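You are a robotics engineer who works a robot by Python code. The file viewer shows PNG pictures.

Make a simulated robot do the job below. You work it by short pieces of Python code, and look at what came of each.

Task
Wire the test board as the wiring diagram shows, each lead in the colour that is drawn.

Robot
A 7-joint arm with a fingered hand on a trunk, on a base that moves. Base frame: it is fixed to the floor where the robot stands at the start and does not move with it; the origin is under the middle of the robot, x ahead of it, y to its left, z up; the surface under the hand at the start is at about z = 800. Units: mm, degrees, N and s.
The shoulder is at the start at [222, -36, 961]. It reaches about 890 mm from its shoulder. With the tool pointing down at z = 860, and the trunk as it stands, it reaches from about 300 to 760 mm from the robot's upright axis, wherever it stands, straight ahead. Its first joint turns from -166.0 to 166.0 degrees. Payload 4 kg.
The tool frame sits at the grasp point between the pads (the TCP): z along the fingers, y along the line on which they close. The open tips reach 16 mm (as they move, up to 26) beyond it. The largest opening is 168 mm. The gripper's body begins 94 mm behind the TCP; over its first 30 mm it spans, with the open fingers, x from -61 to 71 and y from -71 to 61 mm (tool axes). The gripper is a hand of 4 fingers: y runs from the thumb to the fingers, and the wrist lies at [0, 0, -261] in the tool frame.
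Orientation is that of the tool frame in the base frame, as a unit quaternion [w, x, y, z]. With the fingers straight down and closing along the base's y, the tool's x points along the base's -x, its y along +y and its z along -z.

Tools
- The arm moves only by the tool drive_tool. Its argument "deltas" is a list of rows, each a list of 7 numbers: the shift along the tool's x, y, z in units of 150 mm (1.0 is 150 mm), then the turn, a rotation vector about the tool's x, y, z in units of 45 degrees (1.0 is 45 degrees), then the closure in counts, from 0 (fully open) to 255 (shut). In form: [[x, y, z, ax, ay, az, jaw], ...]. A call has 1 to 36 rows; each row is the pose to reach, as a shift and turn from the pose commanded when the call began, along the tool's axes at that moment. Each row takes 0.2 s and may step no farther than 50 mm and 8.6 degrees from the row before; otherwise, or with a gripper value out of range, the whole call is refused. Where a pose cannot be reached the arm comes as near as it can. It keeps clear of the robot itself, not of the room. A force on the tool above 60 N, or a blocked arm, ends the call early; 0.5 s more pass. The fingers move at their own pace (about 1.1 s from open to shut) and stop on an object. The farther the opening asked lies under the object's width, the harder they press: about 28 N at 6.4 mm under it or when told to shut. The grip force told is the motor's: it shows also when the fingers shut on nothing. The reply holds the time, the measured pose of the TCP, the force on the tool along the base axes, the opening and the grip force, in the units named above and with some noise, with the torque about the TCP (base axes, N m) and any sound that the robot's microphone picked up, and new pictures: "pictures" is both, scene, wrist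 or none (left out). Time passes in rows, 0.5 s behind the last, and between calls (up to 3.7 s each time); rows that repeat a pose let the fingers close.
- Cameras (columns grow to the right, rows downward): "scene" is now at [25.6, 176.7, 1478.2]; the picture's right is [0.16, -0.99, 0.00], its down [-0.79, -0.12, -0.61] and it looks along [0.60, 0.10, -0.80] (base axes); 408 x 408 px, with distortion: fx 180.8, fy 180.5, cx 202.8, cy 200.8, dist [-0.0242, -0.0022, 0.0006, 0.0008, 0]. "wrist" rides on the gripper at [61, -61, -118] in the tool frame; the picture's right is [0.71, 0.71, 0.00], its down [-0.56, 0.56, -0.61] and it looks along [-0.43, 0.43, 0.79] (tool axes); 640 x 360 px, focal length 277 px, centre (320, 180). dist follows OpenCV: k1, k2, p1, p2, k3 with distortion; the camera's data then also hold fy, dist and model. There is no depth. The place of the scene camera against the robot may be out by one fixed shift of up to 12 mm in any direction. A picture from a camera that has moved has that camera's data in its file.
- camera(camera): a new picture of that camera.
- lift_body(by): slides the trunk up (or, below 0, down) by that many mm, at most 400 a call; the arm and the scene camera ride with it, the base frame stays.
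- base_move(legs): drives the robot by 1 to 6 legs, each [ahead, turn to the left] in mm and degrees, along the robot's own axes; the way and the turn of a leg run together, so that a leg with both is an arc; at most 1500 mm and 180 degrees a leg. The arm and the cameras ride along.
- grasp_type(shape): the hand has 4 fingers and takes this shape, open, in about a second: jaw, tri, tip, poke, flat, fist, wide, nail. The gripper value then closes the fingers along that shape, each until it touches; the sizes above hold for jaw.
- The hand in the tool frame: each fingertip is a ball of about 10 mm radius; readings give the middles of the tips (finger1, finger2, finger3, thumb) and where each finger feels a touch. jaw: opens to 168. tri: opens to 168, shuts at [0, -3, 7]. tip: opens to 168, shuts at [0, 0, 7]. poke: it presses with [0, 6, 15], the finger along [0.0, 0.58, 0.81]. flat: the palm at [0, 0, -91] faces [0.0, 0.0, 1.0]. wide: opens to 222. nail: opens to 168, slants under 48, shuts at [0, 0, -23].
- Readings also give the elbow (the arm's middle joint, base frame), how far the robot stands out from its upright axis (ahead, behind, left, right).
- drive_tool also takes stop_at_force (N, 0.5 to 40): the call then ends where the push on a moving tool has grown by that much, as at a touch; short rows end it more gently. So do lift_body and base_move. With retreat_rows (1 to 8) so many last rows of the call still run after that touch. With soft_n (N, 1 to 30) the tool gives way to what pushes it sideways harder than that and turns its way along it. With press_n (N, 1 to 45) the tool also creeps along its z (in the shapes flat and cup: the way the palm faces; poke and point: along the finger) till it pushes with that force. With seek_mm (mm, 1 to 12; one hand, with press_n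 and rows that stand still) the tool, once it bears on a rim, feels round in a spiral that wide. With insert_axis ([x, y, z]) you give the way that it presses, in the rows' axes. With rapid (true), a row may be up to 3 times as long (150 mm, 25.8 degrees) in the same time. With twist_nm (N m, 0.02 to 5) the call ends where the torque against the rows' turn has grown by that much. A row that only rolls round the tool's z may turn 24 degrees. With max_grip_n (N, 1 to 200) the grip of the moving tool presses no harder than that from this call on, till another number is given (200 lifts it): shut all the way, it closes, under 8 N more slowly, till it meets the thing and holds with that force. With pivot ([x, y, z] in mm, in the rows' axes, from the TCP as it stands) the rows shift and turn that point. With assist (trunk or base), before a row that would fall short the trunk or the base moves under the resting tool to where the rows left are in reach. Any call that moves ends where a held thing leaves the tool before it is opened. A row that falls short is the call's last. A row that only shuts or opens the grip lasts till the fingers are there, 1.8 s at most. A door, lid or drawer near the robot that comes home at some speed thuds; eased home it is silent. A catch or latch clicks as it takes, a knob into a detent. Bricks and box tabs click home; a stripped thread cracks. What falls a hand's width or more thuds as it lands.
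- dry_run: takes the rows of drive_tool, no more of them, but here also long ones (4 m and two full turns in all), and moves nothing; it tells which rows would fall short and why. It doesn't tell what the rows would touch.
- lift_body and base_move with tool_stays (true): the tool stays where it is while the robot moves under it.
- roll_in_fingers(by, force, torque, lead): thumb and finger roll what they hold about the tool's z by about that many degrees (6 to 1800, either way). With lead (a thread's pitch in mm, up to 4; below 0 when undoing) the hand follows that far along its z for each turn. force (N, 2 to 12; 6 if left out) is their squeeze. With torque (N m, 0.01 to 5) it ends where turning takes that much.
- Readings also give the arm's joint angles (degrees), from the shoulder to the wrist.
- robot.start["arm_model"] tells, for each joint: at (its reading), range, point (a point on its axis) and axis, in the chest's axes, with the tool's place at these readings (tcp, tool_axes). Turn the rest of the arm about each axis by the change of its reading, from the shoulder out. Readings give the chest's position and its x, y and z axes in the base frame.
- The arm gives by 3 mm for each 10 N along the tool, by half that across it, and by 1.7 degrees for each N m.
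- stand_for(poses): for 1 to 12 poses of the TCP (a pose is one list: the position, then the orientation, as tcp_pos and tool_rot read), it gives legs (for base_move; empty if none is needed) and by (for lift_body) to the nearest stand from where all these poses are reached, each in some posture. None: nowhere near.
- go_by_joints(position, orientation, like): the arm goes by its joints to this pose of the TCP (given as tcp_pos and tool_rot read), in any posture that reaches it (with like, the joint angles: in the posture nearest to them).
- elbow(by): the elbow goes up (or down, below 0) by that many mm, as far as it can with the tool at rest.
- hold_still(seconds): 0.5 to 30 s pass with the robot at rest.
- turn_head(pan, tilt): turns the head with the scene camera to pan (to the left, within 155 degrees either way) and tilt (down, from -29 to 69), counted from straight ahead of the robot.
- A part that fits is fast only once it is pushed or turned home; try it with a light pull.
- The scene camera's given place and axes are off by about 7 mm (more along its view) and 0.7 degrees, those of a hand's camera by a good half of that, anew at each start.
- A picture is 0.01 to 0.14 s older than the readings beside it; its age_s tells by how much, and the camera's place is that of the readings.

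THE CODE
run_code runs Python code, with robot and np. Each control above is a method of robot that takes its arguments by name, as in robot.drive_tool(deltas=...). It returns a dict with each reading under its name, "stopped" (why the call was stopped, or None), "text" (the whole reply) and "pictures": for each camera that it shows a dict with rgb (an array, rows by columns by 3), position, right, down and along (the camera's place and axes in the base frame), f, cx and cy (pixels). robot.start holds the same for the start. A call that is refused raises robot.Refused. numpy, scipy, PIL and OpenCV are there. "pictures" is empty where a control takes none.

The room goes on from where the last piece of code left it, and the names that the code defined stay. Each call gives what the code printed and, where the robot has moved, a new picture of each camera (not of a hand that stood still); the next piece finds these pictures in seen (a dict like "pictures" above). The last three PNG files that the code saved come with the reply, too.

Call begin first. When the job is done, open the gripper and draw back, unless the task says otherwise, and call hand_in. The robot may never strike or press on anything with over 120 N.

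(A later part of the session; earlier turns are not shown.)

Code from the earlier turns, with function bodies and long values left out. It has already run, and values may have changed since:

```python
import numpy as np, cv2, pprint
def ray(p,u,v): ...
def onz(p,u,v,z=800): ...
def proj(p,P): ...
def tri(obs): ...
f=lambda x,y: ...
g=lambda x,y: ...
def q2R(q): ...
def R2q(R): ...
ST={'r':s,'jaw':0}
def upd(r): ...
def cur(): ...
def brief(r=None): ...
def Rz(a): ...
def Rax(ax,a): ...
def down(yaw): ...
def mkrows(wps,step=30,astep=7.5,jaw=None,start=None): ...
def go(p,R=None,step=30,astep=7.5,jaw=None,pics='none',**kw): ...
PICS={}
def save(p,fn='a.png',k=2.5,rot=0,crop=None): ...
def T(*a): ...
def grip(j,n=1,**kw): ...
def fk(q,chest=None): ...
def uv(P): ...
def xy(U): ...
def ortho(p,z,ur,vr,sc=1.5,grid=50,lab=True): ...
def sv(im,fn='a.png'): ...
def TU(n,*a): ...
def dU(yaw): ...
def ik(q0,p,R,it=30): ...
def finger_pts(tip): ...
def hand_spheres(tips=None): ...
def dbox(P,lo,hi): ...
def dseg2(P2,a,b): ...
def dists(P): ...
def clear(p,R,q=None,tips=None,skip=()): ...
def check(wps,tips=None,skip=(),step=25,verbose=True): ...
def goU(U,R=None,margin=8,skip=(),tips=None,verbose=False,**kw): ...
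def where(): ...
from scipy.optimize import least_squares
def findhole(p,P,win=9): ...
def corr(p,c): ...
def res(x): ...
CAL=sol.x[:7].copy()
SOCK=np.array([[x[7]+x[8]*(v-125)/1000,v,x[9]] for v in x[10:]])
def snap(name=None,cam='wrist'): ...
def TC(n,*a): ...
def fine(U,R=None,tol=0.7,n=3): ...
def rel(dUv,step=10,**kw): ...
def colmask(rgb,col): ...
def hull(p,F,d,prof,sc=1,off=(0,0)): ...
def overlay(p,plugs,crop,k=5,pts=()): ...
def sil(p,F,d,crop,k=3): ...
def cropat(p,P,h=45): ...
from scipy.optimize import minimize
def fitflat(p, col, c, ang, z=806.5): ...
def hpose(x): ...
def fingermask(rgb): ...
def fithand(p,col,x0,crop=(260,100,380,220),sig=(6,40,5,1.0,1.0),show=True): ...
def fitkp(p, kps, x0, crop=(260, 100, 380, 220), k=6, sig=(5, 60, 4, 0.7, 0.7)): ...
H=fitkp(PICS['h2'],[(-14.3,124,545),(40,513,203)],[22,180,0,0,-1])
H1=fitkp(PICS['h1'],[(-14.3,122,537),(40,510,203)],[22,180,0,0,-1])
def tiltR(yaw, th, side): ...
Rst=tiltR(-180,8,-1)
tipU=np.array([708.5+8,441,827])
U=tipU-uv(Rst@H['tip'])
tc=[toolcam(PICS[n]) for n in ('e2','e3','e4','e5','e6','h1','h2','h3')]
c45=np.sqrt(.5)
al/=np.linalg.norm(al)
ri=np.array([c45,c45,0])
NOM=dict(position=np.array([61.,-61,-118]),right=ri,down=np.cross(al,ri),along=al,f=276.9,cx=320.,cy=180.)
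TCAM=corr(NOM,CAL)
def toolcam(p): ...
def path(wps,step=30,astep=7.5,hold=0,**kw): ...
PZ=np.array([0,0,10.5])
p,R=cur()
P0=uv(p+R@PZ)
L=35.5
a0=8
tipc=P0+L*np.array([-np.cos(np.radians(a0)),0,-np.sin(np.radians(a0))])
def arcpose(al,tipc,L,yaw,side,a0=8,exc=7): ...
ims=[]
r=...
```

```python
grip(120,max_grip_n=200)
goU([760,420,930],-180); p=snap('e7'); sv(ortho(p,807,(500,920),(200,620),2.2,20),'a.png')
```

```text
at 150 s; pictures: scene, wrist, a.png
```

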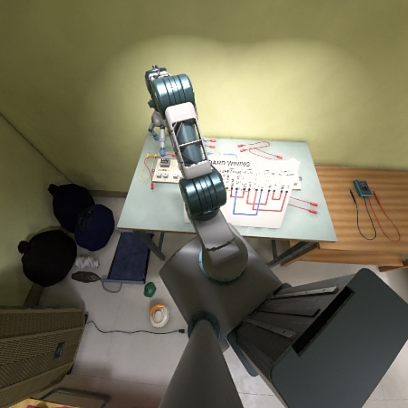

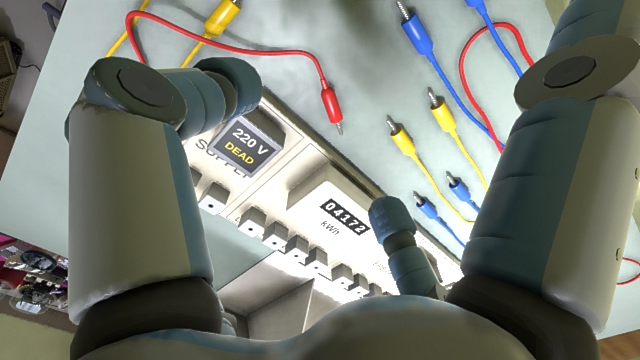

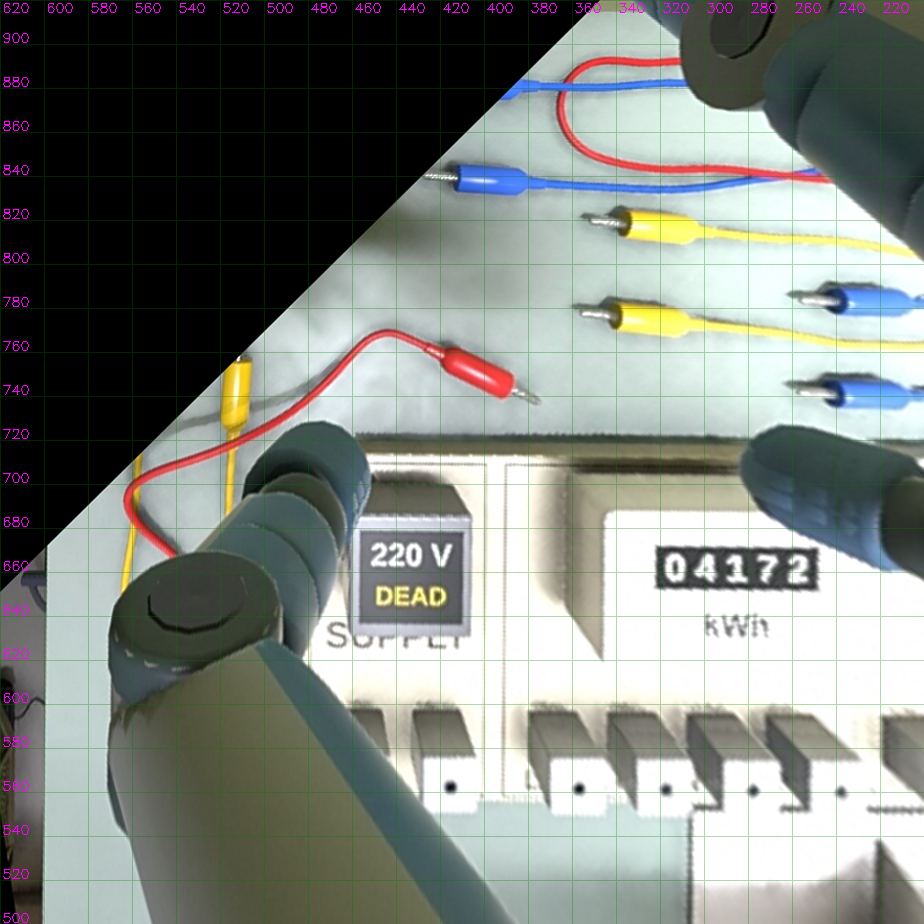

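```python
def settle(t=0.5): return upd(robot.hold_still(seconds=t))
def tinfo(r=None):
    r=r or ST['r']; t=r.get('touch'); print('  gap',r['finger_gap'],'gf',r['grip_force'],'tips',r['fingertips'][1],r['fingertips'][3],'idle',r['fingertips'][0],'touch',t,'meanF',None if r.get('mean force') is None else np.round(uv(r['mean force']),2).tolist())
A=fitflat(p,'r',(751,402),-118,z=807); print(A['F'],A['ang'],A['fill'])
pin=(A['F']-21*A['d'])[:2]; yaw=-101
goU([*pin,900],yaw); grip(170); goU([*pin,870],yaw); settle(); p=snap(); A=fitflat(p,'r',(751,402),-118,z=807); print(A['F'],A['ang'],A['fill']); sv(A['im'],'b.png')
pin=(A['F']-21*A['d'])[:2]; grip(210)
goU([*pin,824],yaw,margin=0,verbose=True,step=15); fine([*pin,824],yaw); where()
r=rel([0,0,-10],step=1,stop_at_force=4); where(); tinfo()
p=snap(); save(p,'a.png',k=4,crop=(200,60,460,280))
```

```text
[744.3 390.2 807. ] -116.63567594707486 0.8505758421604273
[747.2 389.4 807. ] -113.51267185031656 0.9021699867836919
check [(-6.6, 'supply', 'f3'), (1.3, 'board', 'f3'), (9.4, 'table', 'f3')] ikerr 0.0 q [21.5 -9.4 51.6 78.6  0.  49.8 38. ]
Traceback (most recent call last):
  File "code30", line 8, in <module>
    goU([*pin,824],yaw,margin=0,verbose=True,step=15); fine([*pin,824],yaw); where()
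    ~~~^^^^^^^^^^^^^^^^^^^^^^^^^^^^^^^^^^^^^^^^^^^^^^
  File "code15", line 63, in goU
    if d<margin or e>3: raise RuntimeError(f'unsafe {w[:3]} ik {e}')
                        ^^^^^^^^^^^^^^^^^^^^^^^^^^^^^^^^^^^^^^^^^^^^
RuntimeError: unsafe [(-6.6, 'supply', 'f3'), (1.3, 'board', 'f3'), (9.4, 'table', 'f3')] ik 0.04560951355653795
at 156 s; pictures: scene, wrist, b.png
```

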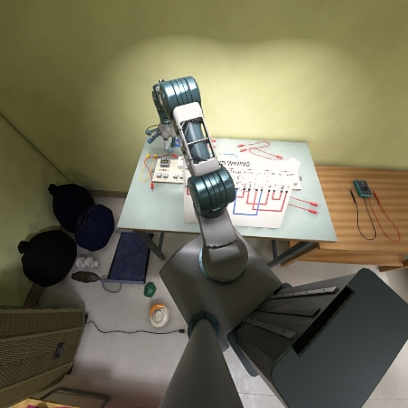

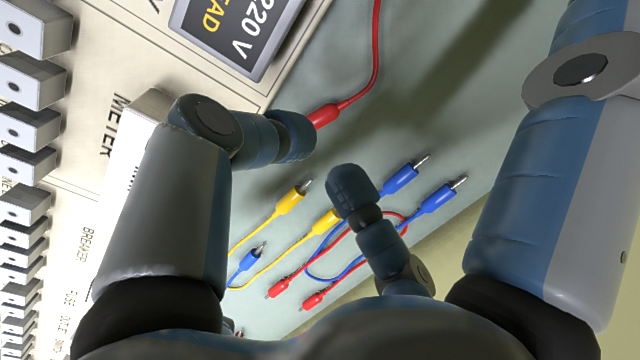

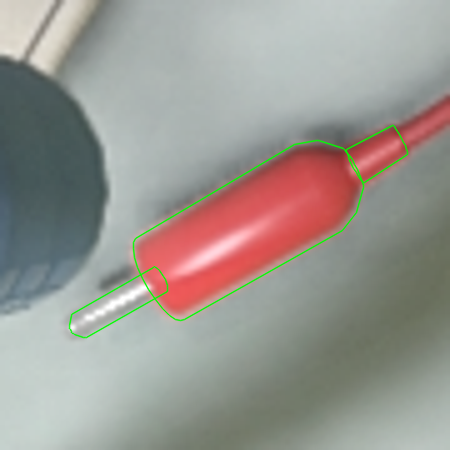

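```python
PROF=[(0,6.5),(27,6.5),(30,5.5),(32.5,3.0),(33,2.5),(40,2.2)]; PARTS=[PROF[:4],PROF[4:],[(-16,0.8),(-14.8,2),(0,2)]]
pin=(A['F']-11*A['d'])[:2]; yaw=-97; grip(218)
goU([*pin,824],yaw,margin=0,verbose=True,step=15); fine([*pin,824],yaw); where()
r=rel([0,0,-10],step=1,stop_at_force=4); where(); tinfo()
p=snap(); save(p,'a.png',k=4,crop=(200,60,460,280))
```

```text
check [(-0.7, 'board', 'f3'), (0.9, 'supply', 'f3'), (8.0, 'table', 'f1')] ikerr 0.0 q [ 22.7 -10.3  50.2  81.4   0.   48.5  33.7]
Traceback (most recent call last):
  File "code31", line 3, in <module>
    goU([*pin,824],yaw,margin=0,verbose=True,step=15); fine([*pin,824],yaw); where()
    ~~~^^^^^^^^^^^^^^^^^^^^^^^^^^^^^^^^^^^^^^^^^^^^^^
  File "code15", line 63, in goU
    if d<margin or e>3: raise RuntimeError(f'unsafe {w[:3]} ik {e}')
                        ^^^^^^^^^^^^^^^^^^^^^^^^^^^^^^^^^^^^^^^^^^^^
RuntimeError: unsafe [(-0.7, 'board', 'f3'), (0.9, 'supply', 'f3'), (8.0, 'table', 'f1')] ik 0.01858787633168687
at 157 s; pictures: scene, wrist
```

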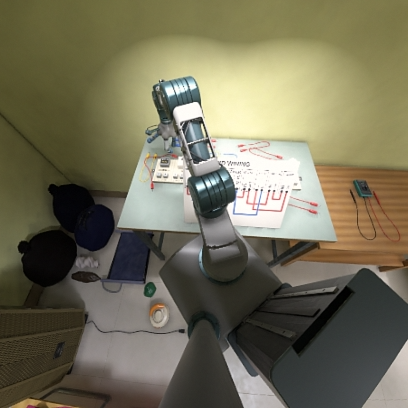

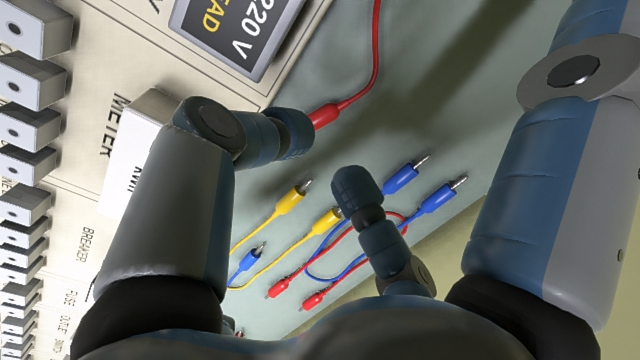

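```python
pin=(A['F']-11*A['d'])[:2]+[5,0]; yaw=-99; grip(224); print(ST['r']['fingertips'])
goU([*pin,835],yaw,margin=0,verbose=True,step=15); fine([*pin,835],yaw); where()
r=rel([0,0,-20],step=1.5,stop_at_force=3); where(); tinfo()
p=snap(); save(p,'a.png',k=4,crop=(200,60,460,280))
```

```text
[[124.7, -0.1, -13.1], [-0.2, 17.7, 5.6], [-123.8, 0.2, -12.9], [0.6, -19.8, 6.3]]
check [(7.2, 'supply', 'f3'), (9.7, 'board', 'f3'), (15.4, 'meter', 'f2')] ikerr 0.4 q [22.5 -9.7 49.5 79.9 -0.  50.6 35.3]
t 161.7 U [757.  396.8 835.4] yaw -98.6 zaxis [  0.3   0.1 -57.3] F [ 0.4 -0.1  0.2] gap 20.0 gf 0.1 J [22.5, -9.6, 48.9, 80.9, 0.1, 49.8, 34.7] trunk -1.0 [(10.3, 'supply', 'f3'), (10.5, 'board', 'f3')]
STOPPED stopped in row 13: the force on the tool changed by as much as was asked; the commanded pose now lies on the row's line, as far along as the tool got
t 164.9 U [756.7 398.5 817.8] yaw -98.7 zaxis [  0.3   0.1 -57.3] F [-0.2 -0.8  1.3] gap 20.0 gf 0.1 J [22.4, -9.4, 51.2, 80.7, 0.0, 47.7, 34.7] trunk -1.0 [(-0.7, 'board', 'f3'), (1.1, 'table', 'f1')]
  gap 20.0 gf 0.1 tips [-0.4, 18.1, 6.8] [-0.1, -19.0, 6.5] idle [124.7, -0.1, -13.1] touch [None, None, None, [-1.8, -20.5, 16.5]] meanF None
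at 165 s; pictures: scene, wrist, a.png
```

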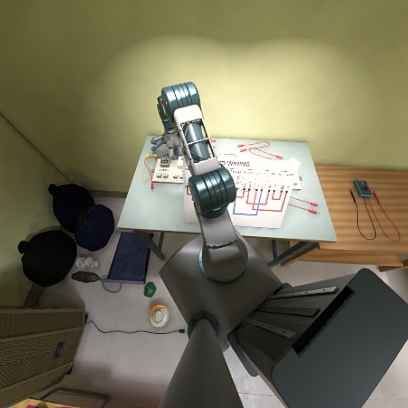

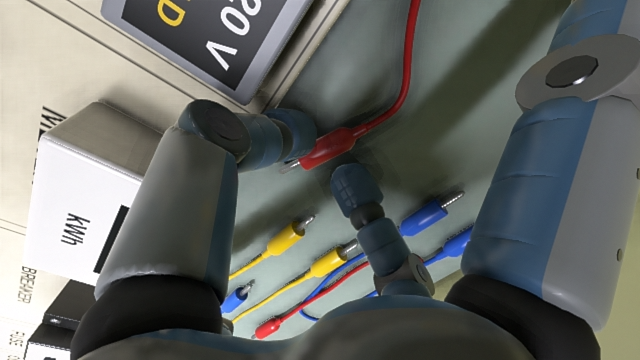

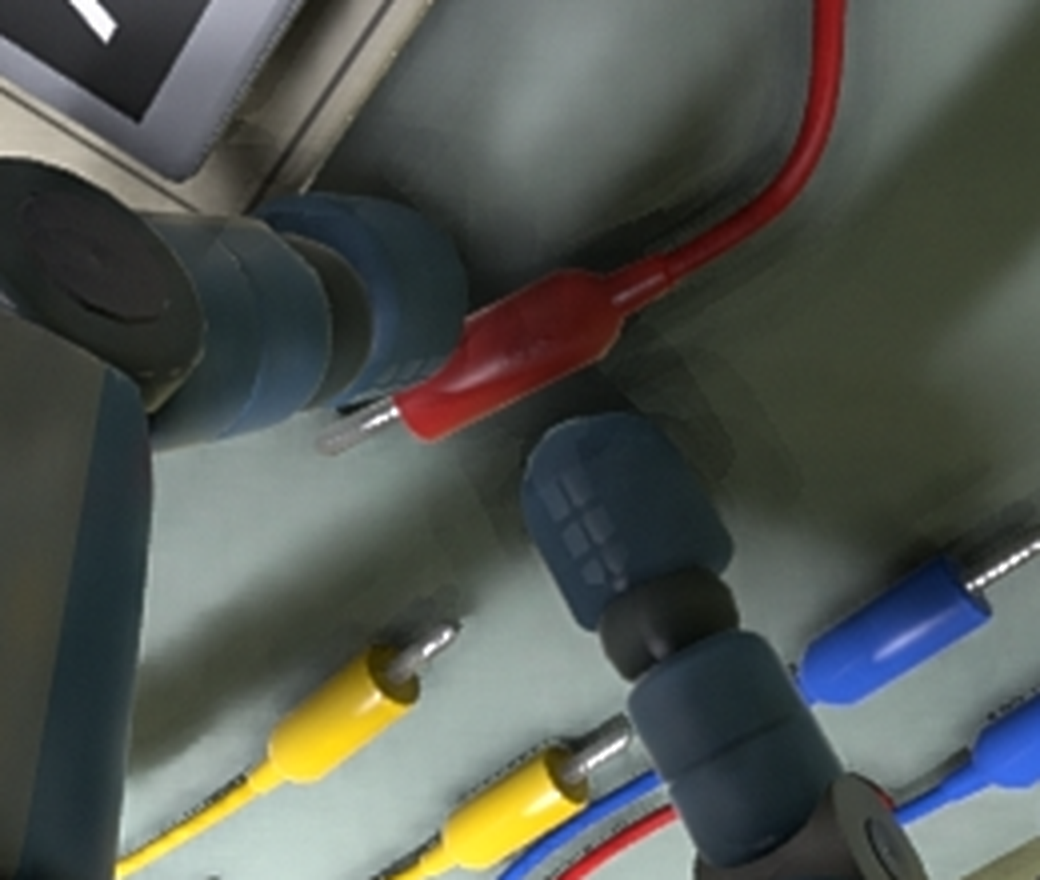

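```python
r=grip(255,n=10,max_grip_n=3); tinfo(); where()
rel([3,0,25],step=5); tinfo()
p=snap('h5'); im1=overlay(toolcam(p),[hpose([11,180,0,0,-1.5])],(260,100,380,220),k=6)
goU([745,395,900],None); goU([700,360,905],-180); goU([638,330,885],-180); settle(); where(); tinfo()
p=snap('h6'); im2=overlay(toolcam(p),[hpose([11,180,0,0,-1.5])],(260,100,380,220),k=6); sv(np.hstack([im1,im2]))
```

```text
gap 6.8 gf 2.6 tips [0.1, 11.1, 7.5] [-0.1, -13.6, 6.0] idle [112.6, 0.1, -2.9] touch [None, [1.3, 6.0, 10.1], None, [-0.8, -5.4, 8.7]] meanF [-0.13, -0.09, 0.34]
t 167.6 U [755.4 398.3 818.2] yaw -98.7 zaxis [  0.3   0.1 -57.3] F [0.3 0.5 1.5] gap 6.8 gf 2.6 J [22.4, -9.4, 51.0, 80.8, 0.1, 47.8, 34.7] trunk -1.0 [(0.8, 'table', 'f1'), (2.8, 'board', 'f3')]
  gap 6.7 gf 2.9 tips [-0.2, 12.1, 6.0] [-0.3, -13.0, 5.8] idle [112.6, 0.1, -2.9] touch [None, [-0.1, 5.0, 10.2], None, [-0.8, -6.2, 8.8]] meanF None
t 174.9 U [639.1 329.4 886.7] yaw -180.0 zaxis [  0.2   0.1 -57.3] F [ 1.  -0.3 -1.2] gap 6.7 gf 3.1 J [14.1, 4.7, 18.6, 121.6, 0.1, 39.7, 110.3] trunk -1.0 [(23.8, 'meter', 'f1'), (38.5, 'socks', 'f1')]
  gap 6.7 gf 3.1 tips [-0.2, 12.1, 6.0] [-0.3, -13.0, 5.8] idle [112.6, 0.1, -2.9] touch [None, [0.3, 4.4, 9.7], None, [-0.2, -5.1, 8.9]] meanF [-0.04, 0.05, 0.29]
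at 175 s; pictures: scene, wrist, a.png
```

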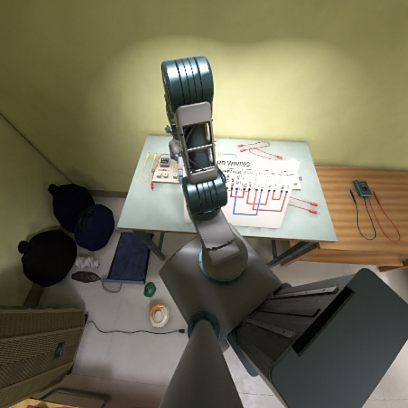

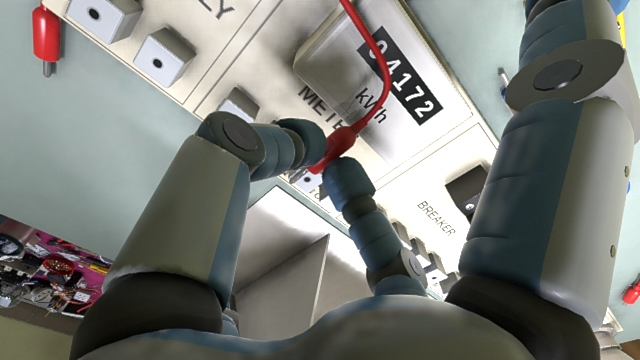

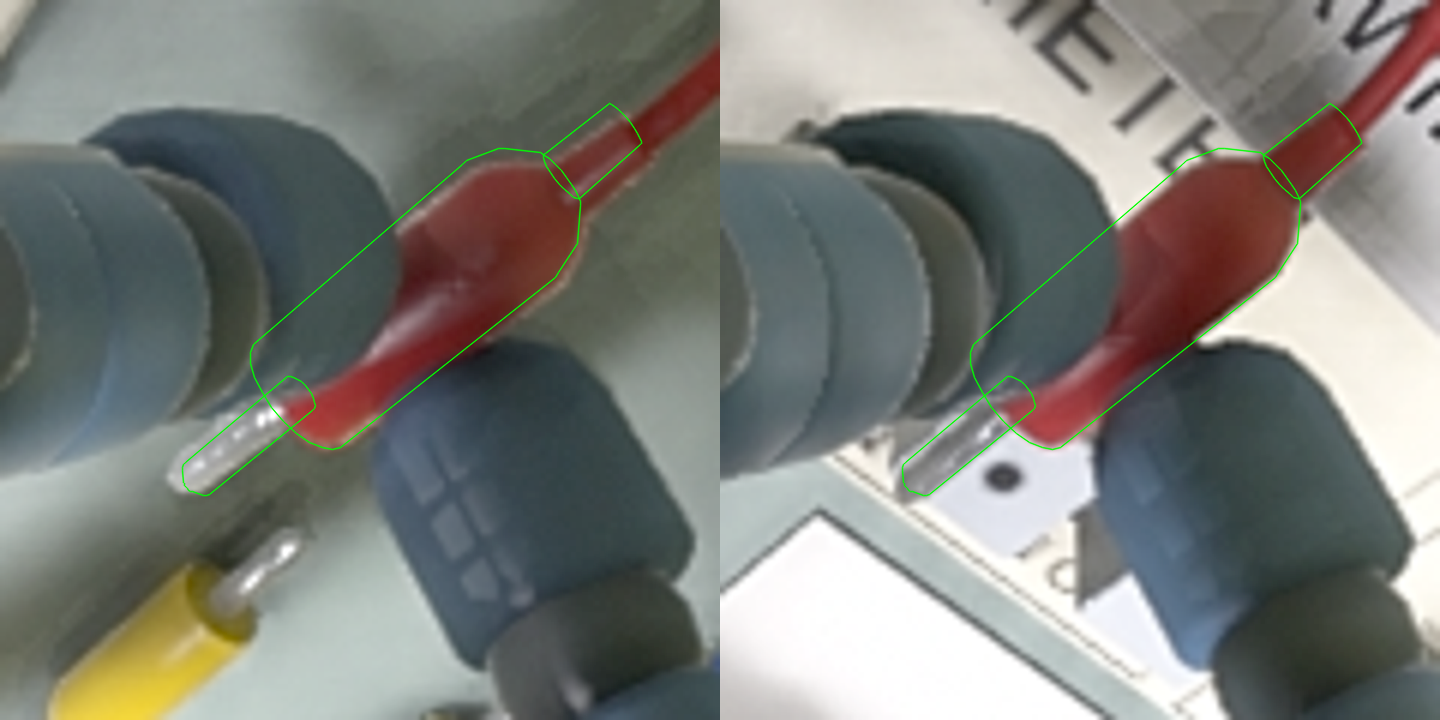

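```python
def step(dUv,hold=5,**kw):
    p,R=cur(); d=R.T@xy(dUv)/150; row=[*map(float,d),0,0,0,float(ST['jaw'])]
    r=upd(robot.drive_tool(deltas=[row]*(1+hold),pictures='none',**kw))
    if r['stopped']: print('STOPPED',r['stopped'])
    return r
def sheet(ims,n=4,k=3,fn='a.png'):
    ims=list(ims)
    while len(ims)%n: ims.append(ims[0]*0)
    im=np.vstack([np.hstack(ims[i:i+n]) for i in range(0,len(ims),n)]); im=(255*(im/255.)**0.7).astype(np.uint8); save(im,fn,k=k)
fine([640,330,871],-180); where()
ims=[]
for i in range(8):
    r=step([0,0,-1.5]); print(uv(cur()[0]),end=''); tinfo(); ims.append(snap()['rgb'][100:210,265:385])
    if r['stopped']: break
sheet(ims)
```

```text
t 176.8 U [638.1 330.5 872. ] yaw -180.0 zaxis [  0.    0.  -57.3] F [-0.2  0.1 -0.1] gap 7.0 gf 3.4 J [14.0, 4.8, 21.0, 121.8, 0.1, 37.1, 110.3] trunk -1.0 [(12.0, 'meter', 'f1'), (26.7, 'socks', 'f1')]
[639.2 330.6 869.8]  gap 7.0 gf 3.0 tips [-0.2, 12.1, 6.0] [-0.3, -13.0, 5.8] idle [112.6, 0.1, -2.9] touch [None, [-0.1, 4.2, 10.1], None, [0.4, -4.9, 9.8]] meanF [-0.04, -0.0, -0.2]
[640.4 330.1 869.7]  gap 7.0 gf 3.1 tips [-0.2, 12.1, 6.0] [-0.3, -13.0, 5.8] idle [112.6, 0.1, -2.9] touch [None, [-0.3, 5.2, 10.0], None, [0.3, -4.7, 9.0]] meanF [-0.24, -0.03, 0.46]
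[639.1 329.7 867.1]  gap 7.1 gf 2.5 tips [-0.2, 12.1, 6.0] [-0.3, -13.0, 5.8] idle [112.6, 0.1, -2.9] touch [None, [0.6, 5.2, 9.6], None, [0.6, -4.6, 9.4]] meanF [-0.71, 0.04, 1.29]
[639.  330.4 866.4]  gap 7.1 gf 2.7 tips [-0.2, 12.1, 6.0] [-0.3, -13.0, 5.8] idle [112.6, 0.1, -2.9] touch [None, [1.3, 5.0, 9.4], None, [0.0, -5.5, 8.3]] meanF [-1.7, 0.13, 2.27]
[639.4 330.6 866.2]  gap 7.1 gf 3.2 tips [-0.2, 12.1, 6.0] [-0.3, -13.0, 5.8] idle [112.6, 0.1, -2.9] touch [None, [0.7, 5.2, 9.8], None, [1.2, -4.6, 9.8]] meanF [-1.99, 0.37, 2.42]
[638.7 330.7 863.7]  gap 7.1 gf 2.5 tips [-0.2, 12.1, 6.0] [-0.3, -13.0, 5.8] idle [112.6, 0.1, -2.9] touch [None, [0.6, 4.7, 8.1], None, [0.8, -4.9, 8.8]] meanF [-2.1, 0.4, 2.35]
[638.4 330.  862.5]  gap 7.1 gf 3.1 tips [-0.2, 12.1, 6.0] [-0.3, -13.0, 5.8] idle [112.6, 0.1, -2.9] touch [None, [1.5, 5.0, 9.0], None, [1.0, -5.3, 9.5]] meanF [-1.91, 0.24, 2.05]
[638.3 329.  860.7]  gap 3.9 gf 2.9 tips [0.2, 12.8, 6.9] [0.5, -12.2, 6.6] idle [112.6, 0.1, -2.9] touch [None, [1.5, 6.3, 9.0], None, [1.8, -5.4, 9.0]] meanF [-2.7, 0.23, 1.97]
at 187 s; pictures: scene, wrist, a.png
```

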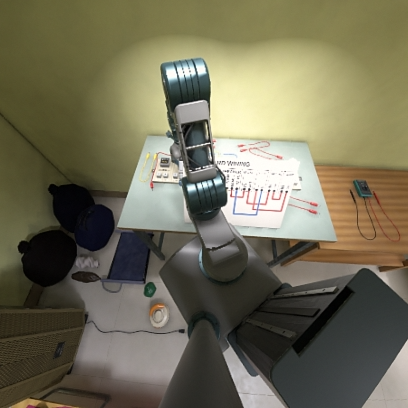

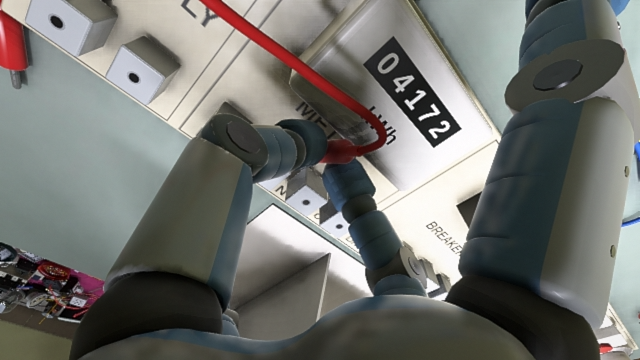

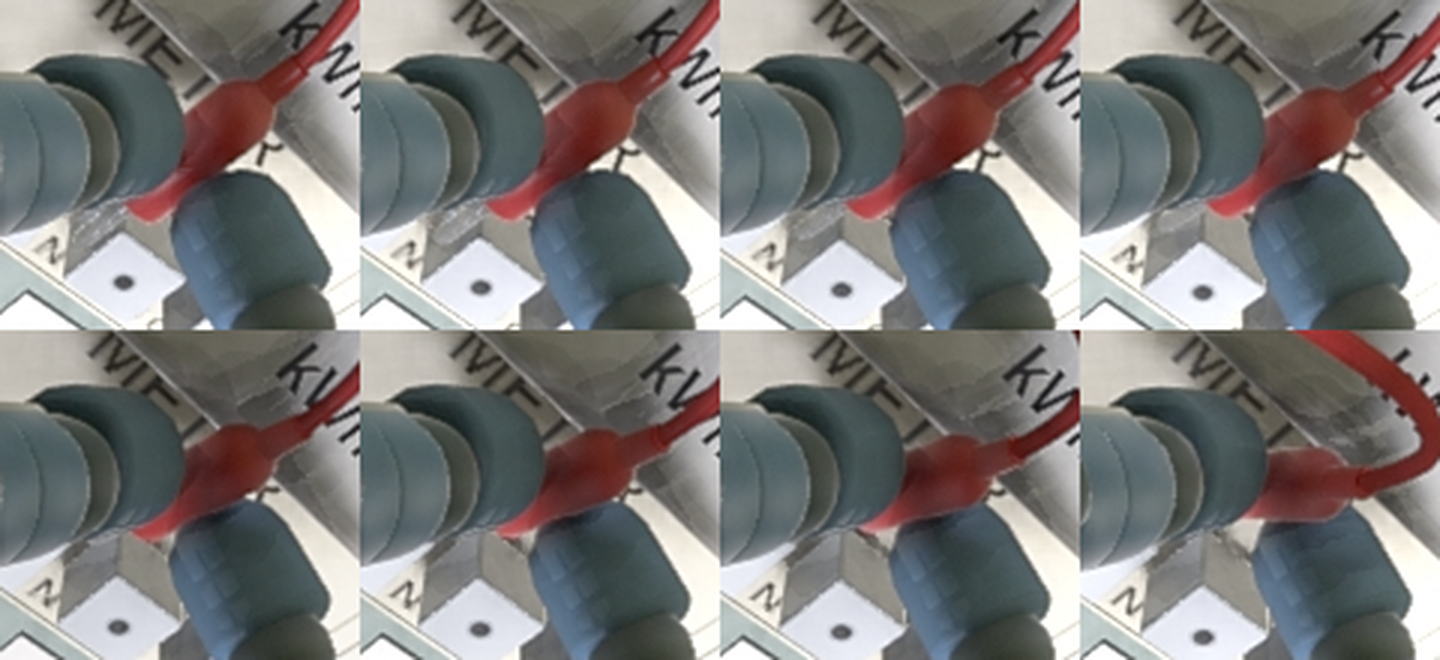

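```python
p=snap('h7')
sv(np.hstack([overlay(toolcam(p),[hpose([12,a_,0,0,0])],(270,100,380,210),k=5) for a_ in (140,130,120)]))
```

```text
at 187 s; pictures: a.png
```

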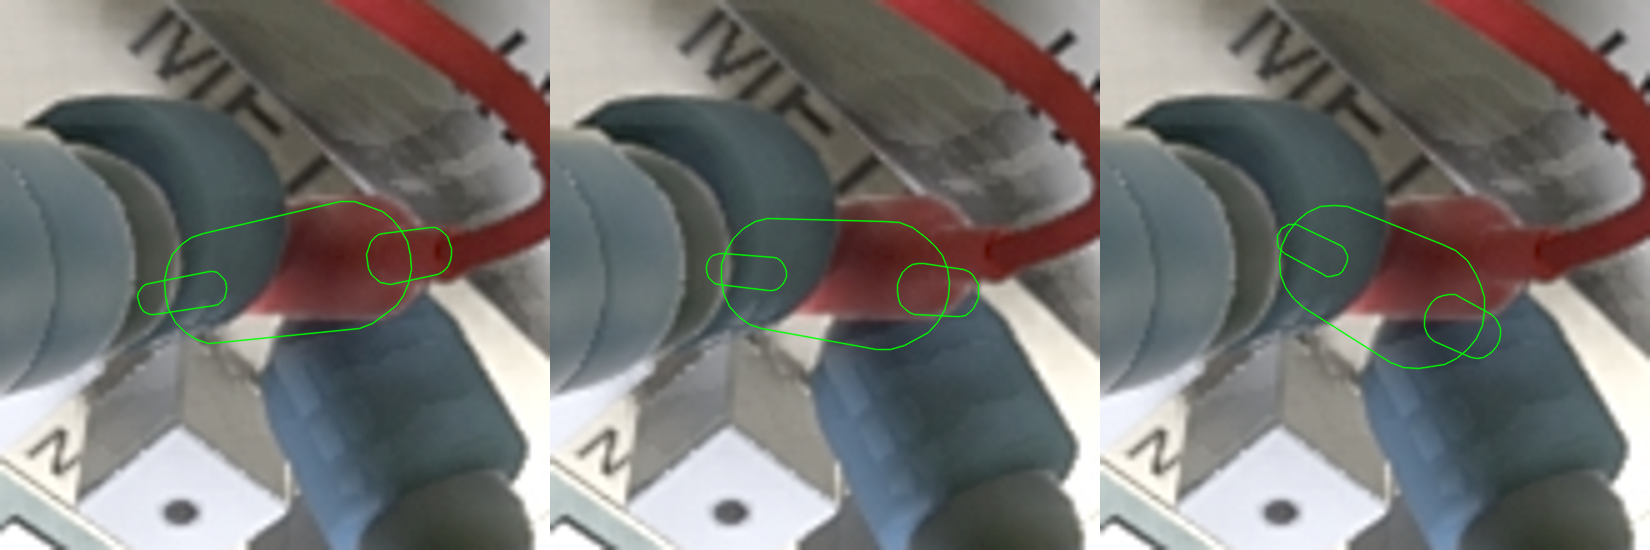

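```python
PZ=np.array([0,0,9.0])
def atP(P,R): return np.array(P,float)-uv(R@PZ),R
p,R=cur(); P0=uv(p+R@PZ); print(P0)
ims=[]
for dz,du,th in [(-1,0,-4),(-2,0,-8),(-3,0,-12),(-4.5,0,-15),(-6,0,-15),(-7,0.5,-15)]:
    U,Rr=atP(P0+[du,0,dz],tiltR(-180,th,-1))
    r=path([(U,Rr)],astep=2,hold=5); p,R=cur(); print(uv(p+R@PZ),end=''); tinfo(); ims.append(snap()['rgb'][100:210,265:385])
    if r['stopped']: break
sheet(ims,n=3,k=4); where()
```

```text
[638.3 329.  851.7]
[637.7 329.  850.2]  gap 3.9 gf 3.2 tips [0.2, 12.8, 6.9] [0.5, -12.2, 6.6] idle [112.6, 0.1, -2.9] touch [None, [2.2, 5.7, 9.6], None, [2.8, -4.4, 8.2]] meanF [-2.43, 0.33, 1.6]
[638.9 330.5 849. ]  gap 5.0 gf 3.2 tips [-0.6, 12.1, 7.5] [0.3, -12.5, 6.3] idle [112.6, 0.1, -2.9] touch [None, [3.3, 4.8, 7.6], None, [2.0, -5.6, 8.9]] meanF [-3.64, -0.21, 2.07]
[638.7 328.  849.6]  gap 5.4 gf 3.4 tips [-0.6, 12.1, 7.5] [0.3, -12.5, 6.3] idle [112.6, 0.1, -2.9] touch [None, [2.4, 4.4, 8.9], None, [2.6, -5.1, 7.2]] meanF [-2.74, 0.62, 1.74]
[637.4 328.5 848.4]  gap 5.4 gf 3.3 tips [-0.6, 12.1, 7.5] [0.3, -12.5, 6.3] idle [112.6, 0.1, -2.9] touch [None, [2.7, 5.5, 7.2], None, [3.4, -5.2, 7.0]] meanF [-2.06, -0.07, 1.0]
[637.  329.2 846. ]  gap 5.5 gf 3.5 tips [-0.6, 12.1, 7.5] [0.3, -12.5, 6.3] idle [112.6, 0.1, -2.9] touch [None, [3.4, 4.8, 7.0], None, [3.3, -4.6, 5.5]] meanF [-3.79, -1.32, 3.34]
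[638.6 328.5 845.4]  gap 5.7 gf 2.7 tips [-0.6, 12.1, 7.5] [0.3, -12.5, 6.3] idle [112.6, 0.1, -2.9] touch [None, [2.8, 6.2, 6.3], None, [2.9, -5.0, 5.7]] meanF [-6.56, -0.6, 7.2]
t 196.2 U [641.  328.5 854.1] yaw -179.9 zaxis [-15.2  -0.  -55.3] F [-7.3 -1.4  7.2] gap 5.7 gf 2.7 J [16.5, 6.4, 36.0, 103.3, -7.6, 55.2, 111.8] trunk -1.0 [(2.8, 'meter', 'f3'), (17.1, 'table', 'f0')]
at 196 s; pictures: scene, wrist, a.png
```

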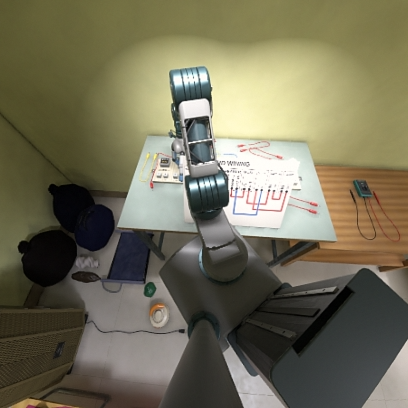

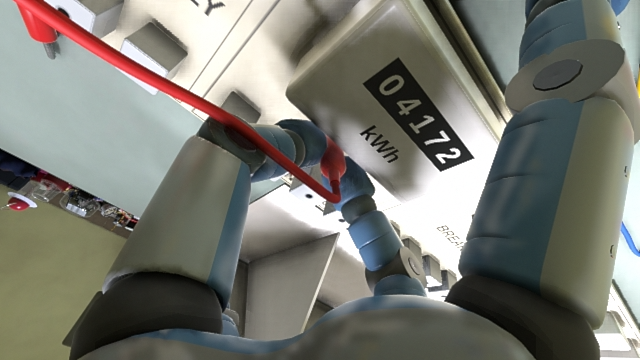

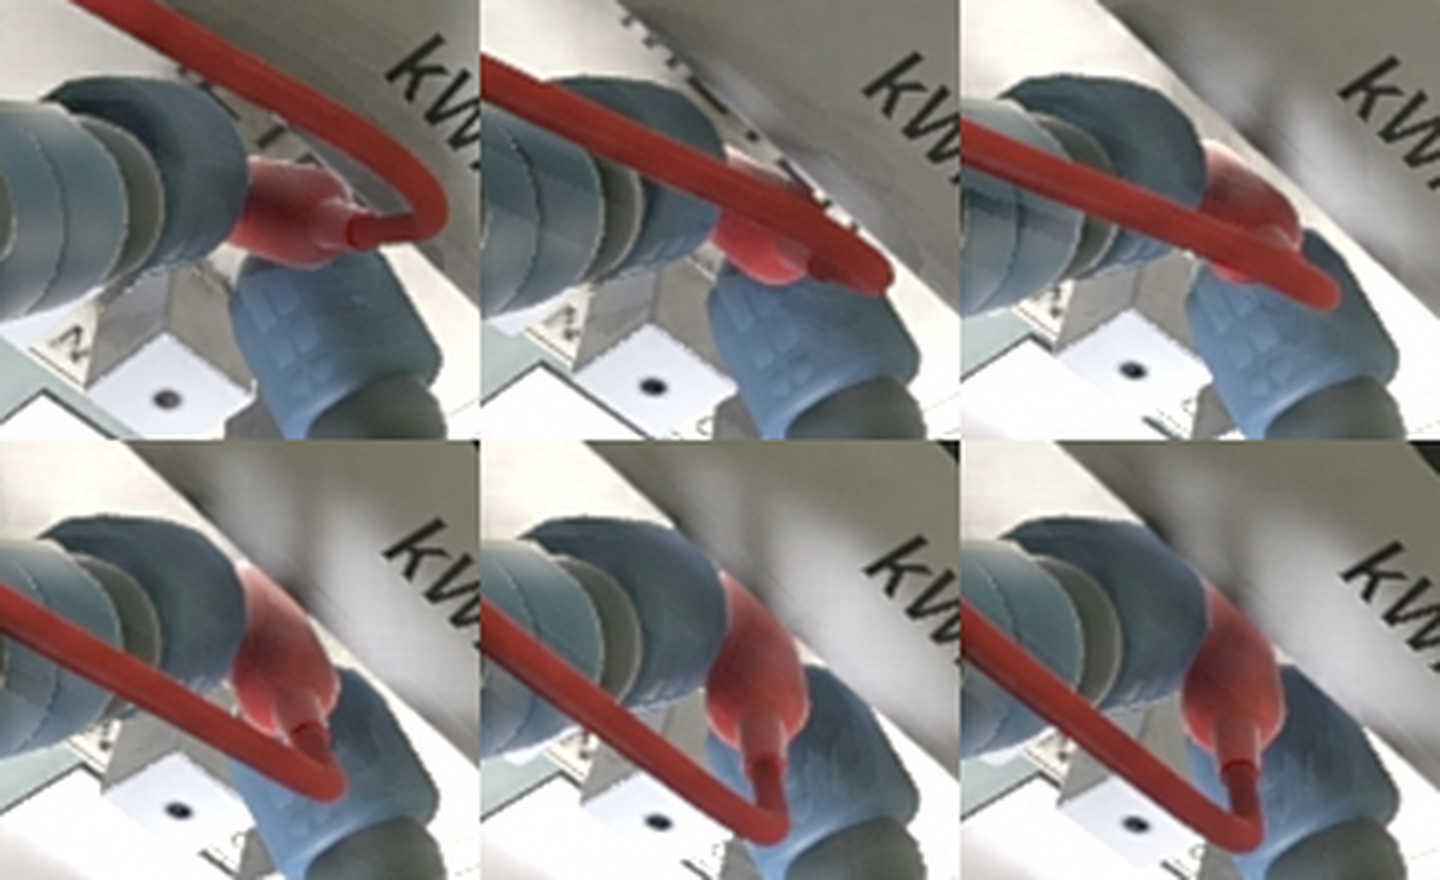

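```python
step([-3,0,2],hold=0); U,Rr=atP([632,329,875],dU(-180)); path([(U,Rr)],step=8,astep=4); settle(); tinfo(); where()
p=snap('h8')
sv(np.hstack([overlay(toolcam(p),[hpose([12,a_,0,0,-4])],(270,100,380,220),k=5) for a_ in (100,90,80)]))
```

```text
gap 5.7 gf 3.4 tips [-0.6, 12.1, 7.5] [0.3, -12.5, 6.3] idle [112.6, 0.1, -2.9] touch [None, [2.4, 5.2, 6.6], None, [2.6, -5.0, 6.7]] meanF [0.2, 0.27, -0.25]
t 198.4 U [630.8 330.2 882.6] yaw -180.0 zaxis [  0.    0.  -57.3] F [-0.1 -0.2 -0.5] gap 5.7 gf 3.4 J [13.2, 5.7, 18.2, 123.1, 0.0, 38.8, 110.4] trunk -1.0 [(23.9, 'meter', 'f1'), (29.1, 'socks', 'f1')]
at 198 s; pictures: scene, wrist, a.png
```

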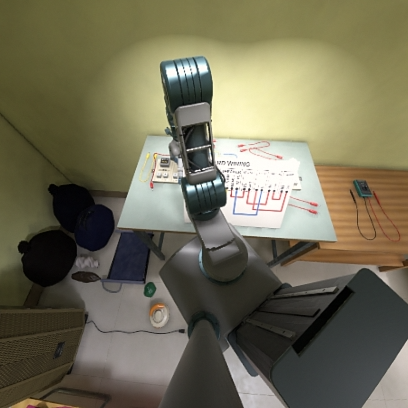

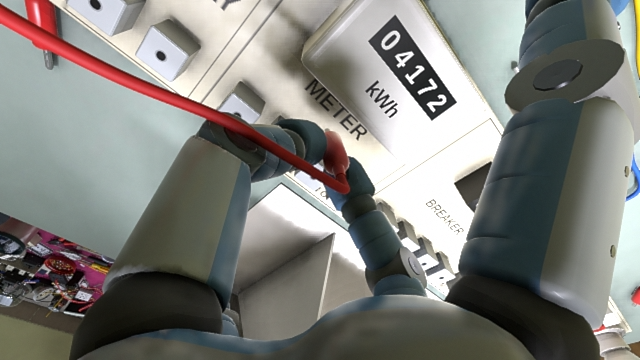

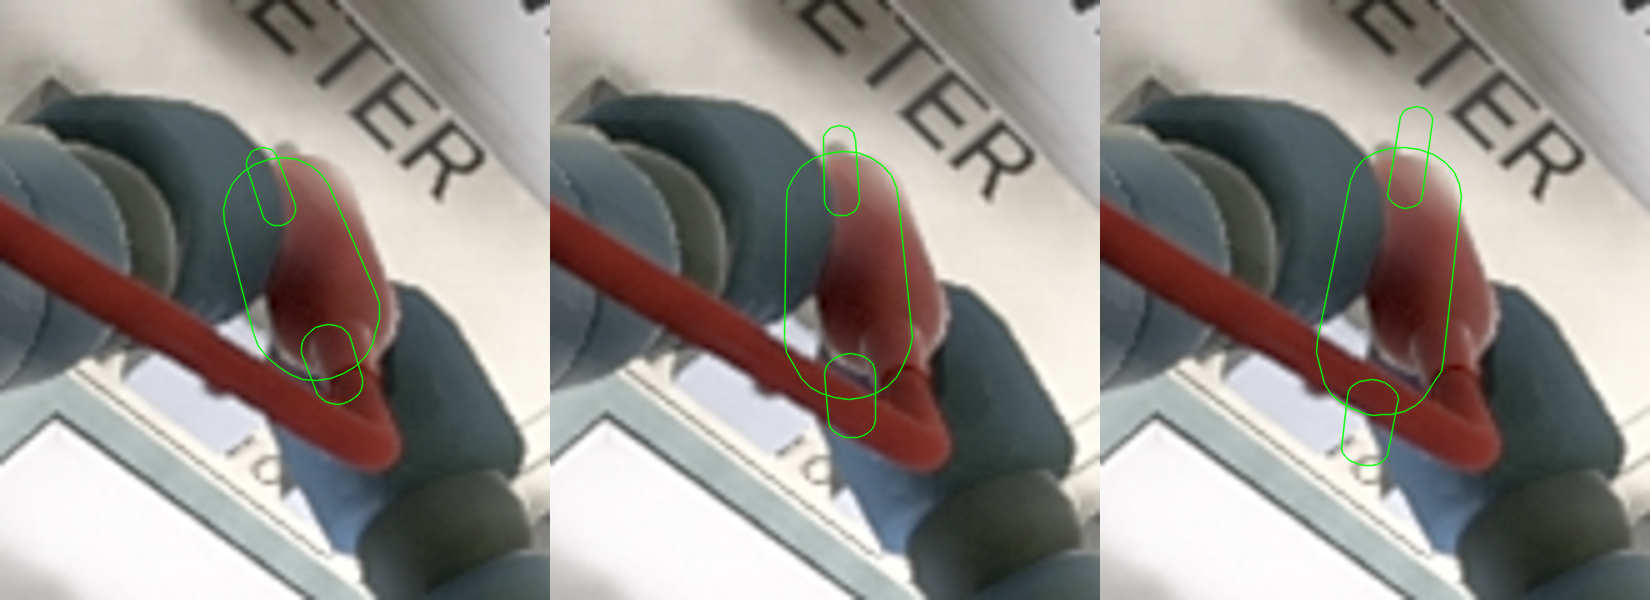

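```python
THUMB=np.zeros((360,640),np.uint8)
cv2.fillPoly(THUMB,[np.array([(240,124),(276,124),(284,119),(296,119),(308,120),(318,126),(325,134),(327,143),(326,151),(323,159),(315,165),(308,168),(270,181),(240,190)],np.int32)],1)
THUMB=cv2.dilate(THUMB,np.ones((3,3),np.uint8))
def colmask2(rgb,col):
    f_=rgb.astype(float); R_,G_,B_=f_[...,0],f_[...,1],f_[...,2]
    if col=='r': m=(R_-G_)/(R_+10); return np.clip((m-0.06)/0.22,0,1)
    return colmask(rgb,col)
def fithand(p,col,x0,crop=(270,95,390,225),sig=(4,25,4,0.7,4),kps=(),k=6):
    q=toolcam(p); sl=np.s_[crop[1]:crop[3],crop[0]:crop[2]]
    M=colmask2(p['rgb'],col)[sl]; Wt=(2*M-1)*(1-THUMB[sl])
    sc=np.array([1,3,2,0.7,1]); x0=np.array(x0,float)
    def cost(y):
        x=y*sc; F,d=hpose(x); c=-(sil(q,F,d,crop)*Wt).sum()+4*(((x-x0)/sig)**2).sum()
        for s_,a,b in kps: c+=6*((proj(q,F-s_*d)[0]-(np.array([a,b])/k+crop[:2]))**2).sum()
        return c
    y0=min((np.array([x0[0]+a,x0[1]+b,x0[2],x0[3],x0[4]+c])/sc for a in (-3,0,3) for b in (-12,-6,0,6,12) for c in (-2,0,2)),key=cost)
    for _ in range(2):
        r=minimize(cost,y0,method='Nelder-Mead',options=dict(initial_simplex=np.vstack([y0,y0+1.2*np.eye(5)]),xatol=0.05,fatol=0.1)); y0=r.x
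    x=r.x*sc; F,d=hpose(x)
    return dict(x=x,F=F,d=d,tip=F+16*d,im=overlay(q,[(F,d)],crop,k=k))
H=fithand(p,'r',[12,100,0,0,-6]); print(H['x'],H['tip'])
H2=fithand(PICS['h7'],'r',[12,130,0,0,-4]); print(H2['x'],H2['tip'])
H3=fithand(PICS['h6'],'r',[12,180,0,0,-1]); print(H3['x'],H3['tip'])
sv(np.hstack([H['im'],H2['im']]))
```

```text
[ 5.6 92.8 -5.  -0.  -5.9] [ 4.9 -1.9 31.8]
[ 11.2 139.7  -6.3   0.1  -2.5] [-19.   -2.9  29.4]
[ 10.9 180.3  -0.6   0.1  -1.5] [-26.9  -0.2  11.4]
at 198 s; pictures: a.png
```

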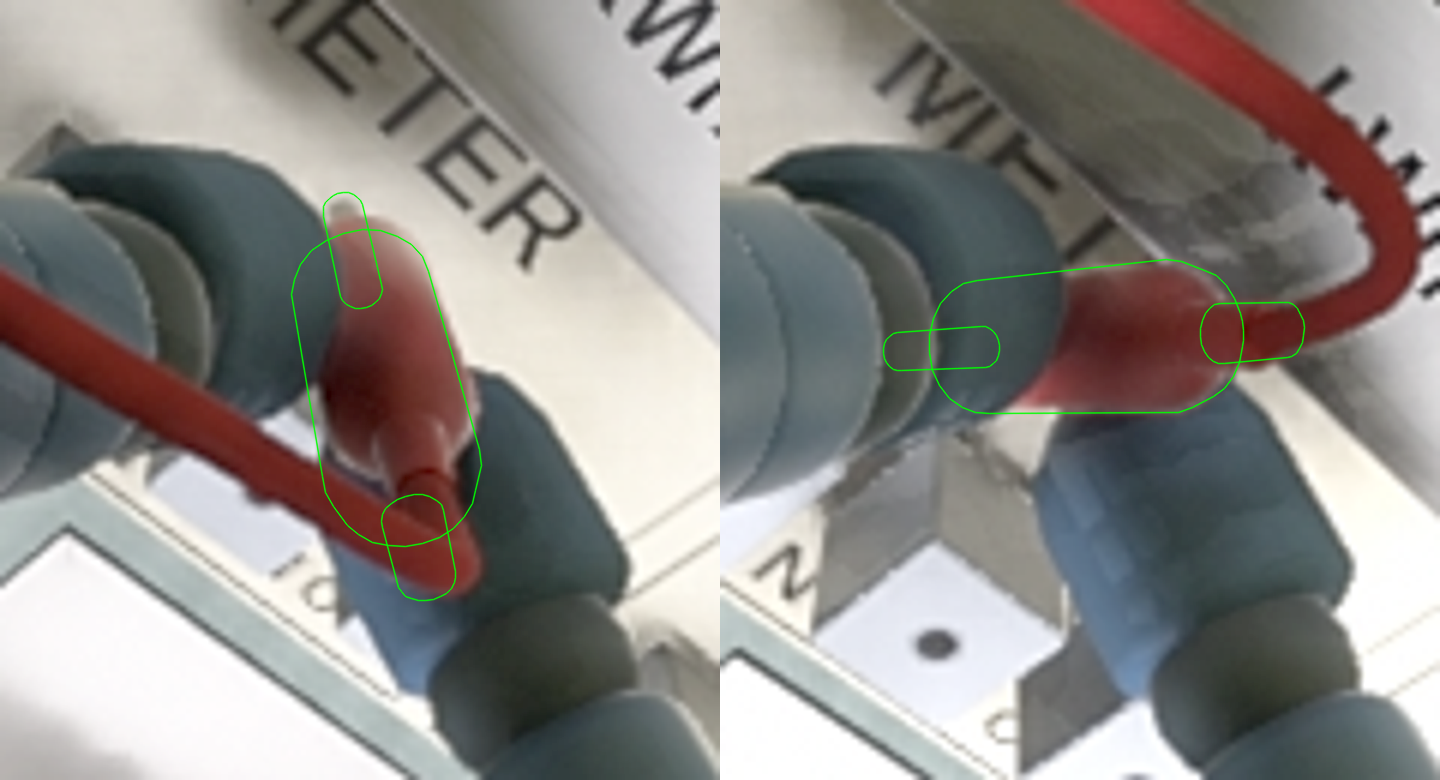

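```python
CR=(270,95,390,225)
H=fitkp(p,[(-14.3,343,212),(40,422,484)],[11,100,0,0,-6],crop=CR,sig=(4,30,4,0.7,4)); print(H['x'],H['tip'],H['res'])
H2=fithand(p,'r',[11,100,0,0,-6],kps=[(-14.3,343,212),(40,422,484)]); print(H2['x'],H2['tip'])
sv(np.hstack([H['im'],H2['im']]))
```

```text
[10.8 98.1  0.8  0.  -6.6] [ 2.7  0.4 37.4] [-0.  -0.   0.   0.  -0.1 -0.1  0.2  0.1 -0.1]
[10.8 98.5  0.4  0.4 -6. ] [ 2.   0.6 37.4]
at 198 s; pictures: a.png
```

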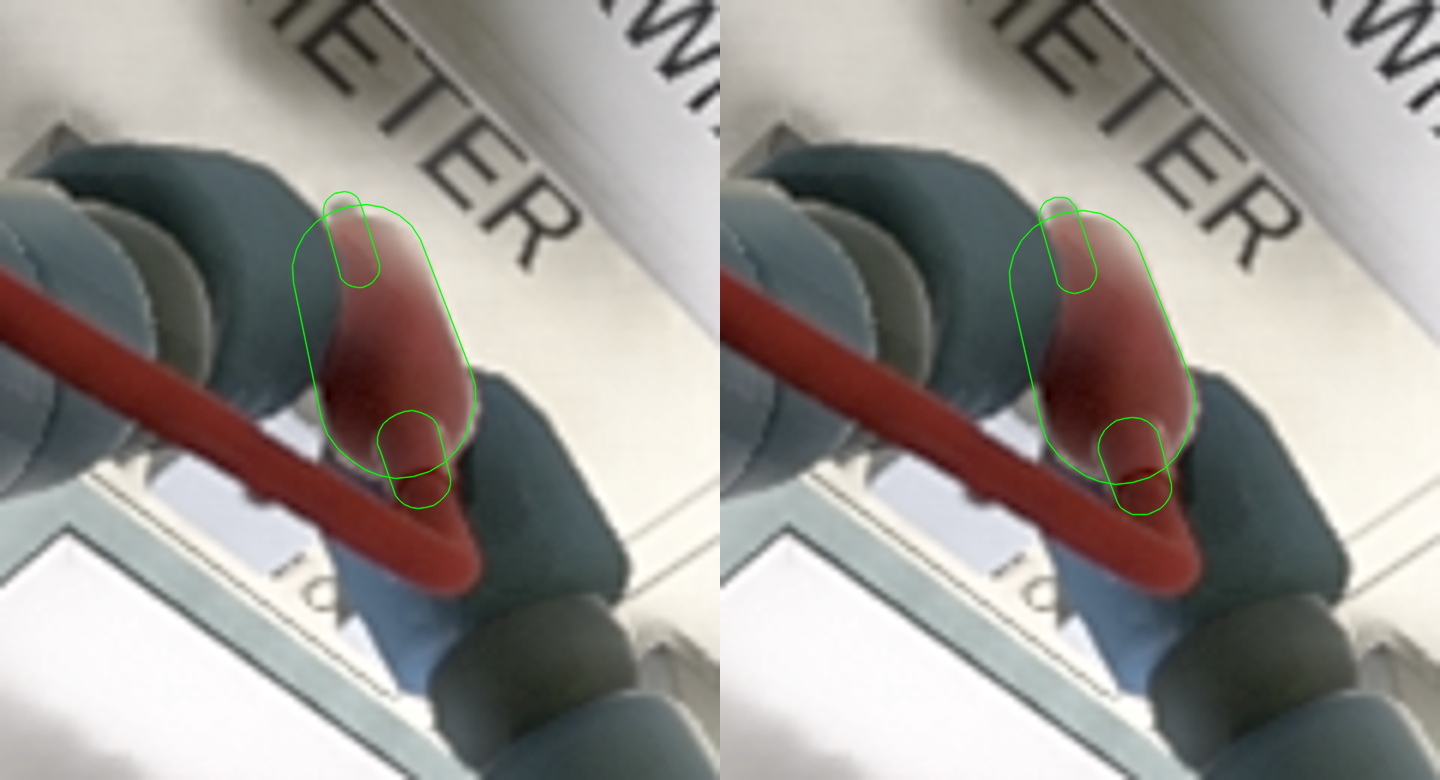

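```python
def campose(p):
    # tool pose that belongs to this picture (from the camera's own place)
    Mc=np.array([p['right'],p['down'],p['along']]).T; Mt=np.array([TCAM['right'],TCAM['down'],TCAM['along']]).T
    R=Mc@Mt.T; return p['position']-R@TCAM['position'],R
USED=set()
def regist(p,near=None,verbose=True,win=7):
    offs=[]
    for i in range(18):
        if i in USED or (near is not None and abs(SOCK[i,1]-SOCK[near,1])>125): continue
        if (xy(SOCK[i])-p['position'])@p['along']<60: continue
        h=findhole(p,xy(SOCK[i]),win)
        if h is not None: offs.append((i,SOCK[i]-uv(onz(p,*h,SOCK[i,2]))))
    if verbose: print('  holes',[(i,o[:2].round(1).tolist()) for i,o in offs])
    if not offs: return None
    return np.median([o for _,o in offs],0)
def upright(yaw,d):
    # tool orientation at this yaw that makes the plug (direction d in the tool) point straight down
    ax=np.cross(d,[0,0,1.]); an=np.degrees(np.arcsin(np.linalg.norm(ax)))
    return dU(yaw)@(Rax(ax,an) if an>1e-3 else np.eye(3))
def aim(i,H,name=None,show=True,fn='a.png'):
    p=snap(name); off=regist(p,i); t,R=campose(p); tip=uv(t+R@H['tip'])+(0 if off is None else off)
    err=tip-SOCK[i]; print('  tip - hole',err,'plug dir',uv(R@H['d'])*57.3)
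    if show:
        q=dict(p); q['position']=p['position']+xy(0*err if off is None else off); t2=t+xy(0*err if off is None else off)
        sv(overlay(q,[(t2+R@H['F'],R@H['d'])],(230,50,430,230),k=4,pts=[xy(SOCK[j]) for j in range(18) if abs(j-i)<3]),fn)
    return err
H=dict(H2); H['tip']=np.array([2.4,0.5,37.4])
Ri=upright(-120,H['d']); print(uv(Ri@H['d']))
goU([631,330,900],-180)
U=SOCK[2]+[0,0,12]-uv(Ri@H['tip']); goU(U+[0,0,10],Ri,verbose=True); goU(U,Ri,verbose=True); settle(); where(); tinfo()
err=aim(2,H)
```

```text
[ 0. -0. -1.]
check [(39.0, 'card', 'palm'), (39.0, 'meter', 'f1'), (40.7, 'socks', 'f1')] ikerr 0.0 q [ 19.2  -7.4   7.9 134.1  -5.7  30.9  60.5]
check [(30.8, 'socks', 'f1'), (35.8, 'card', 'wrist'), (41.9, 'gusL', 'f2')] ikerr 0.3 q [ 18.5  -6.2   9.6 134.6  -5.6  28.8  59.8]
t 202.6 U [595.6 369.  889.6] yaw -119.7 zaxis [  3.7   7.6 -56.7] F [ 0.6  0.2 -0.8] gap 5.7 gf 3.5 J [18.6, -6.1, 9.9, 134.6, -5.8, 28.6, 59.6] trunk -1.0 [(31.0, 'socks', 'f1'), (37.5, 'card', 'wrist')]
  gap 5.7 gf 3.5 tips [-0.6, 12.1, 7.5] [0.3, -12.5, 6.3] idle [112.6, 0.1, -2.9] touch [None, [2.9, 4.5, 6.9], None, [3.4, -5.0, 6.9]] meanF [0.07, -0.52, 0.27]
  holes [(1, [-0.4, 0.7]), (4, [-0.7, -0.1]), (5, [-0.7, -0.1])]
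  tip - hole [ 0.6  0.7 11.9] plug dir [ -0.1   0.1 -57.3]
at 203 s; pictures: scene, wrist, a.png
```

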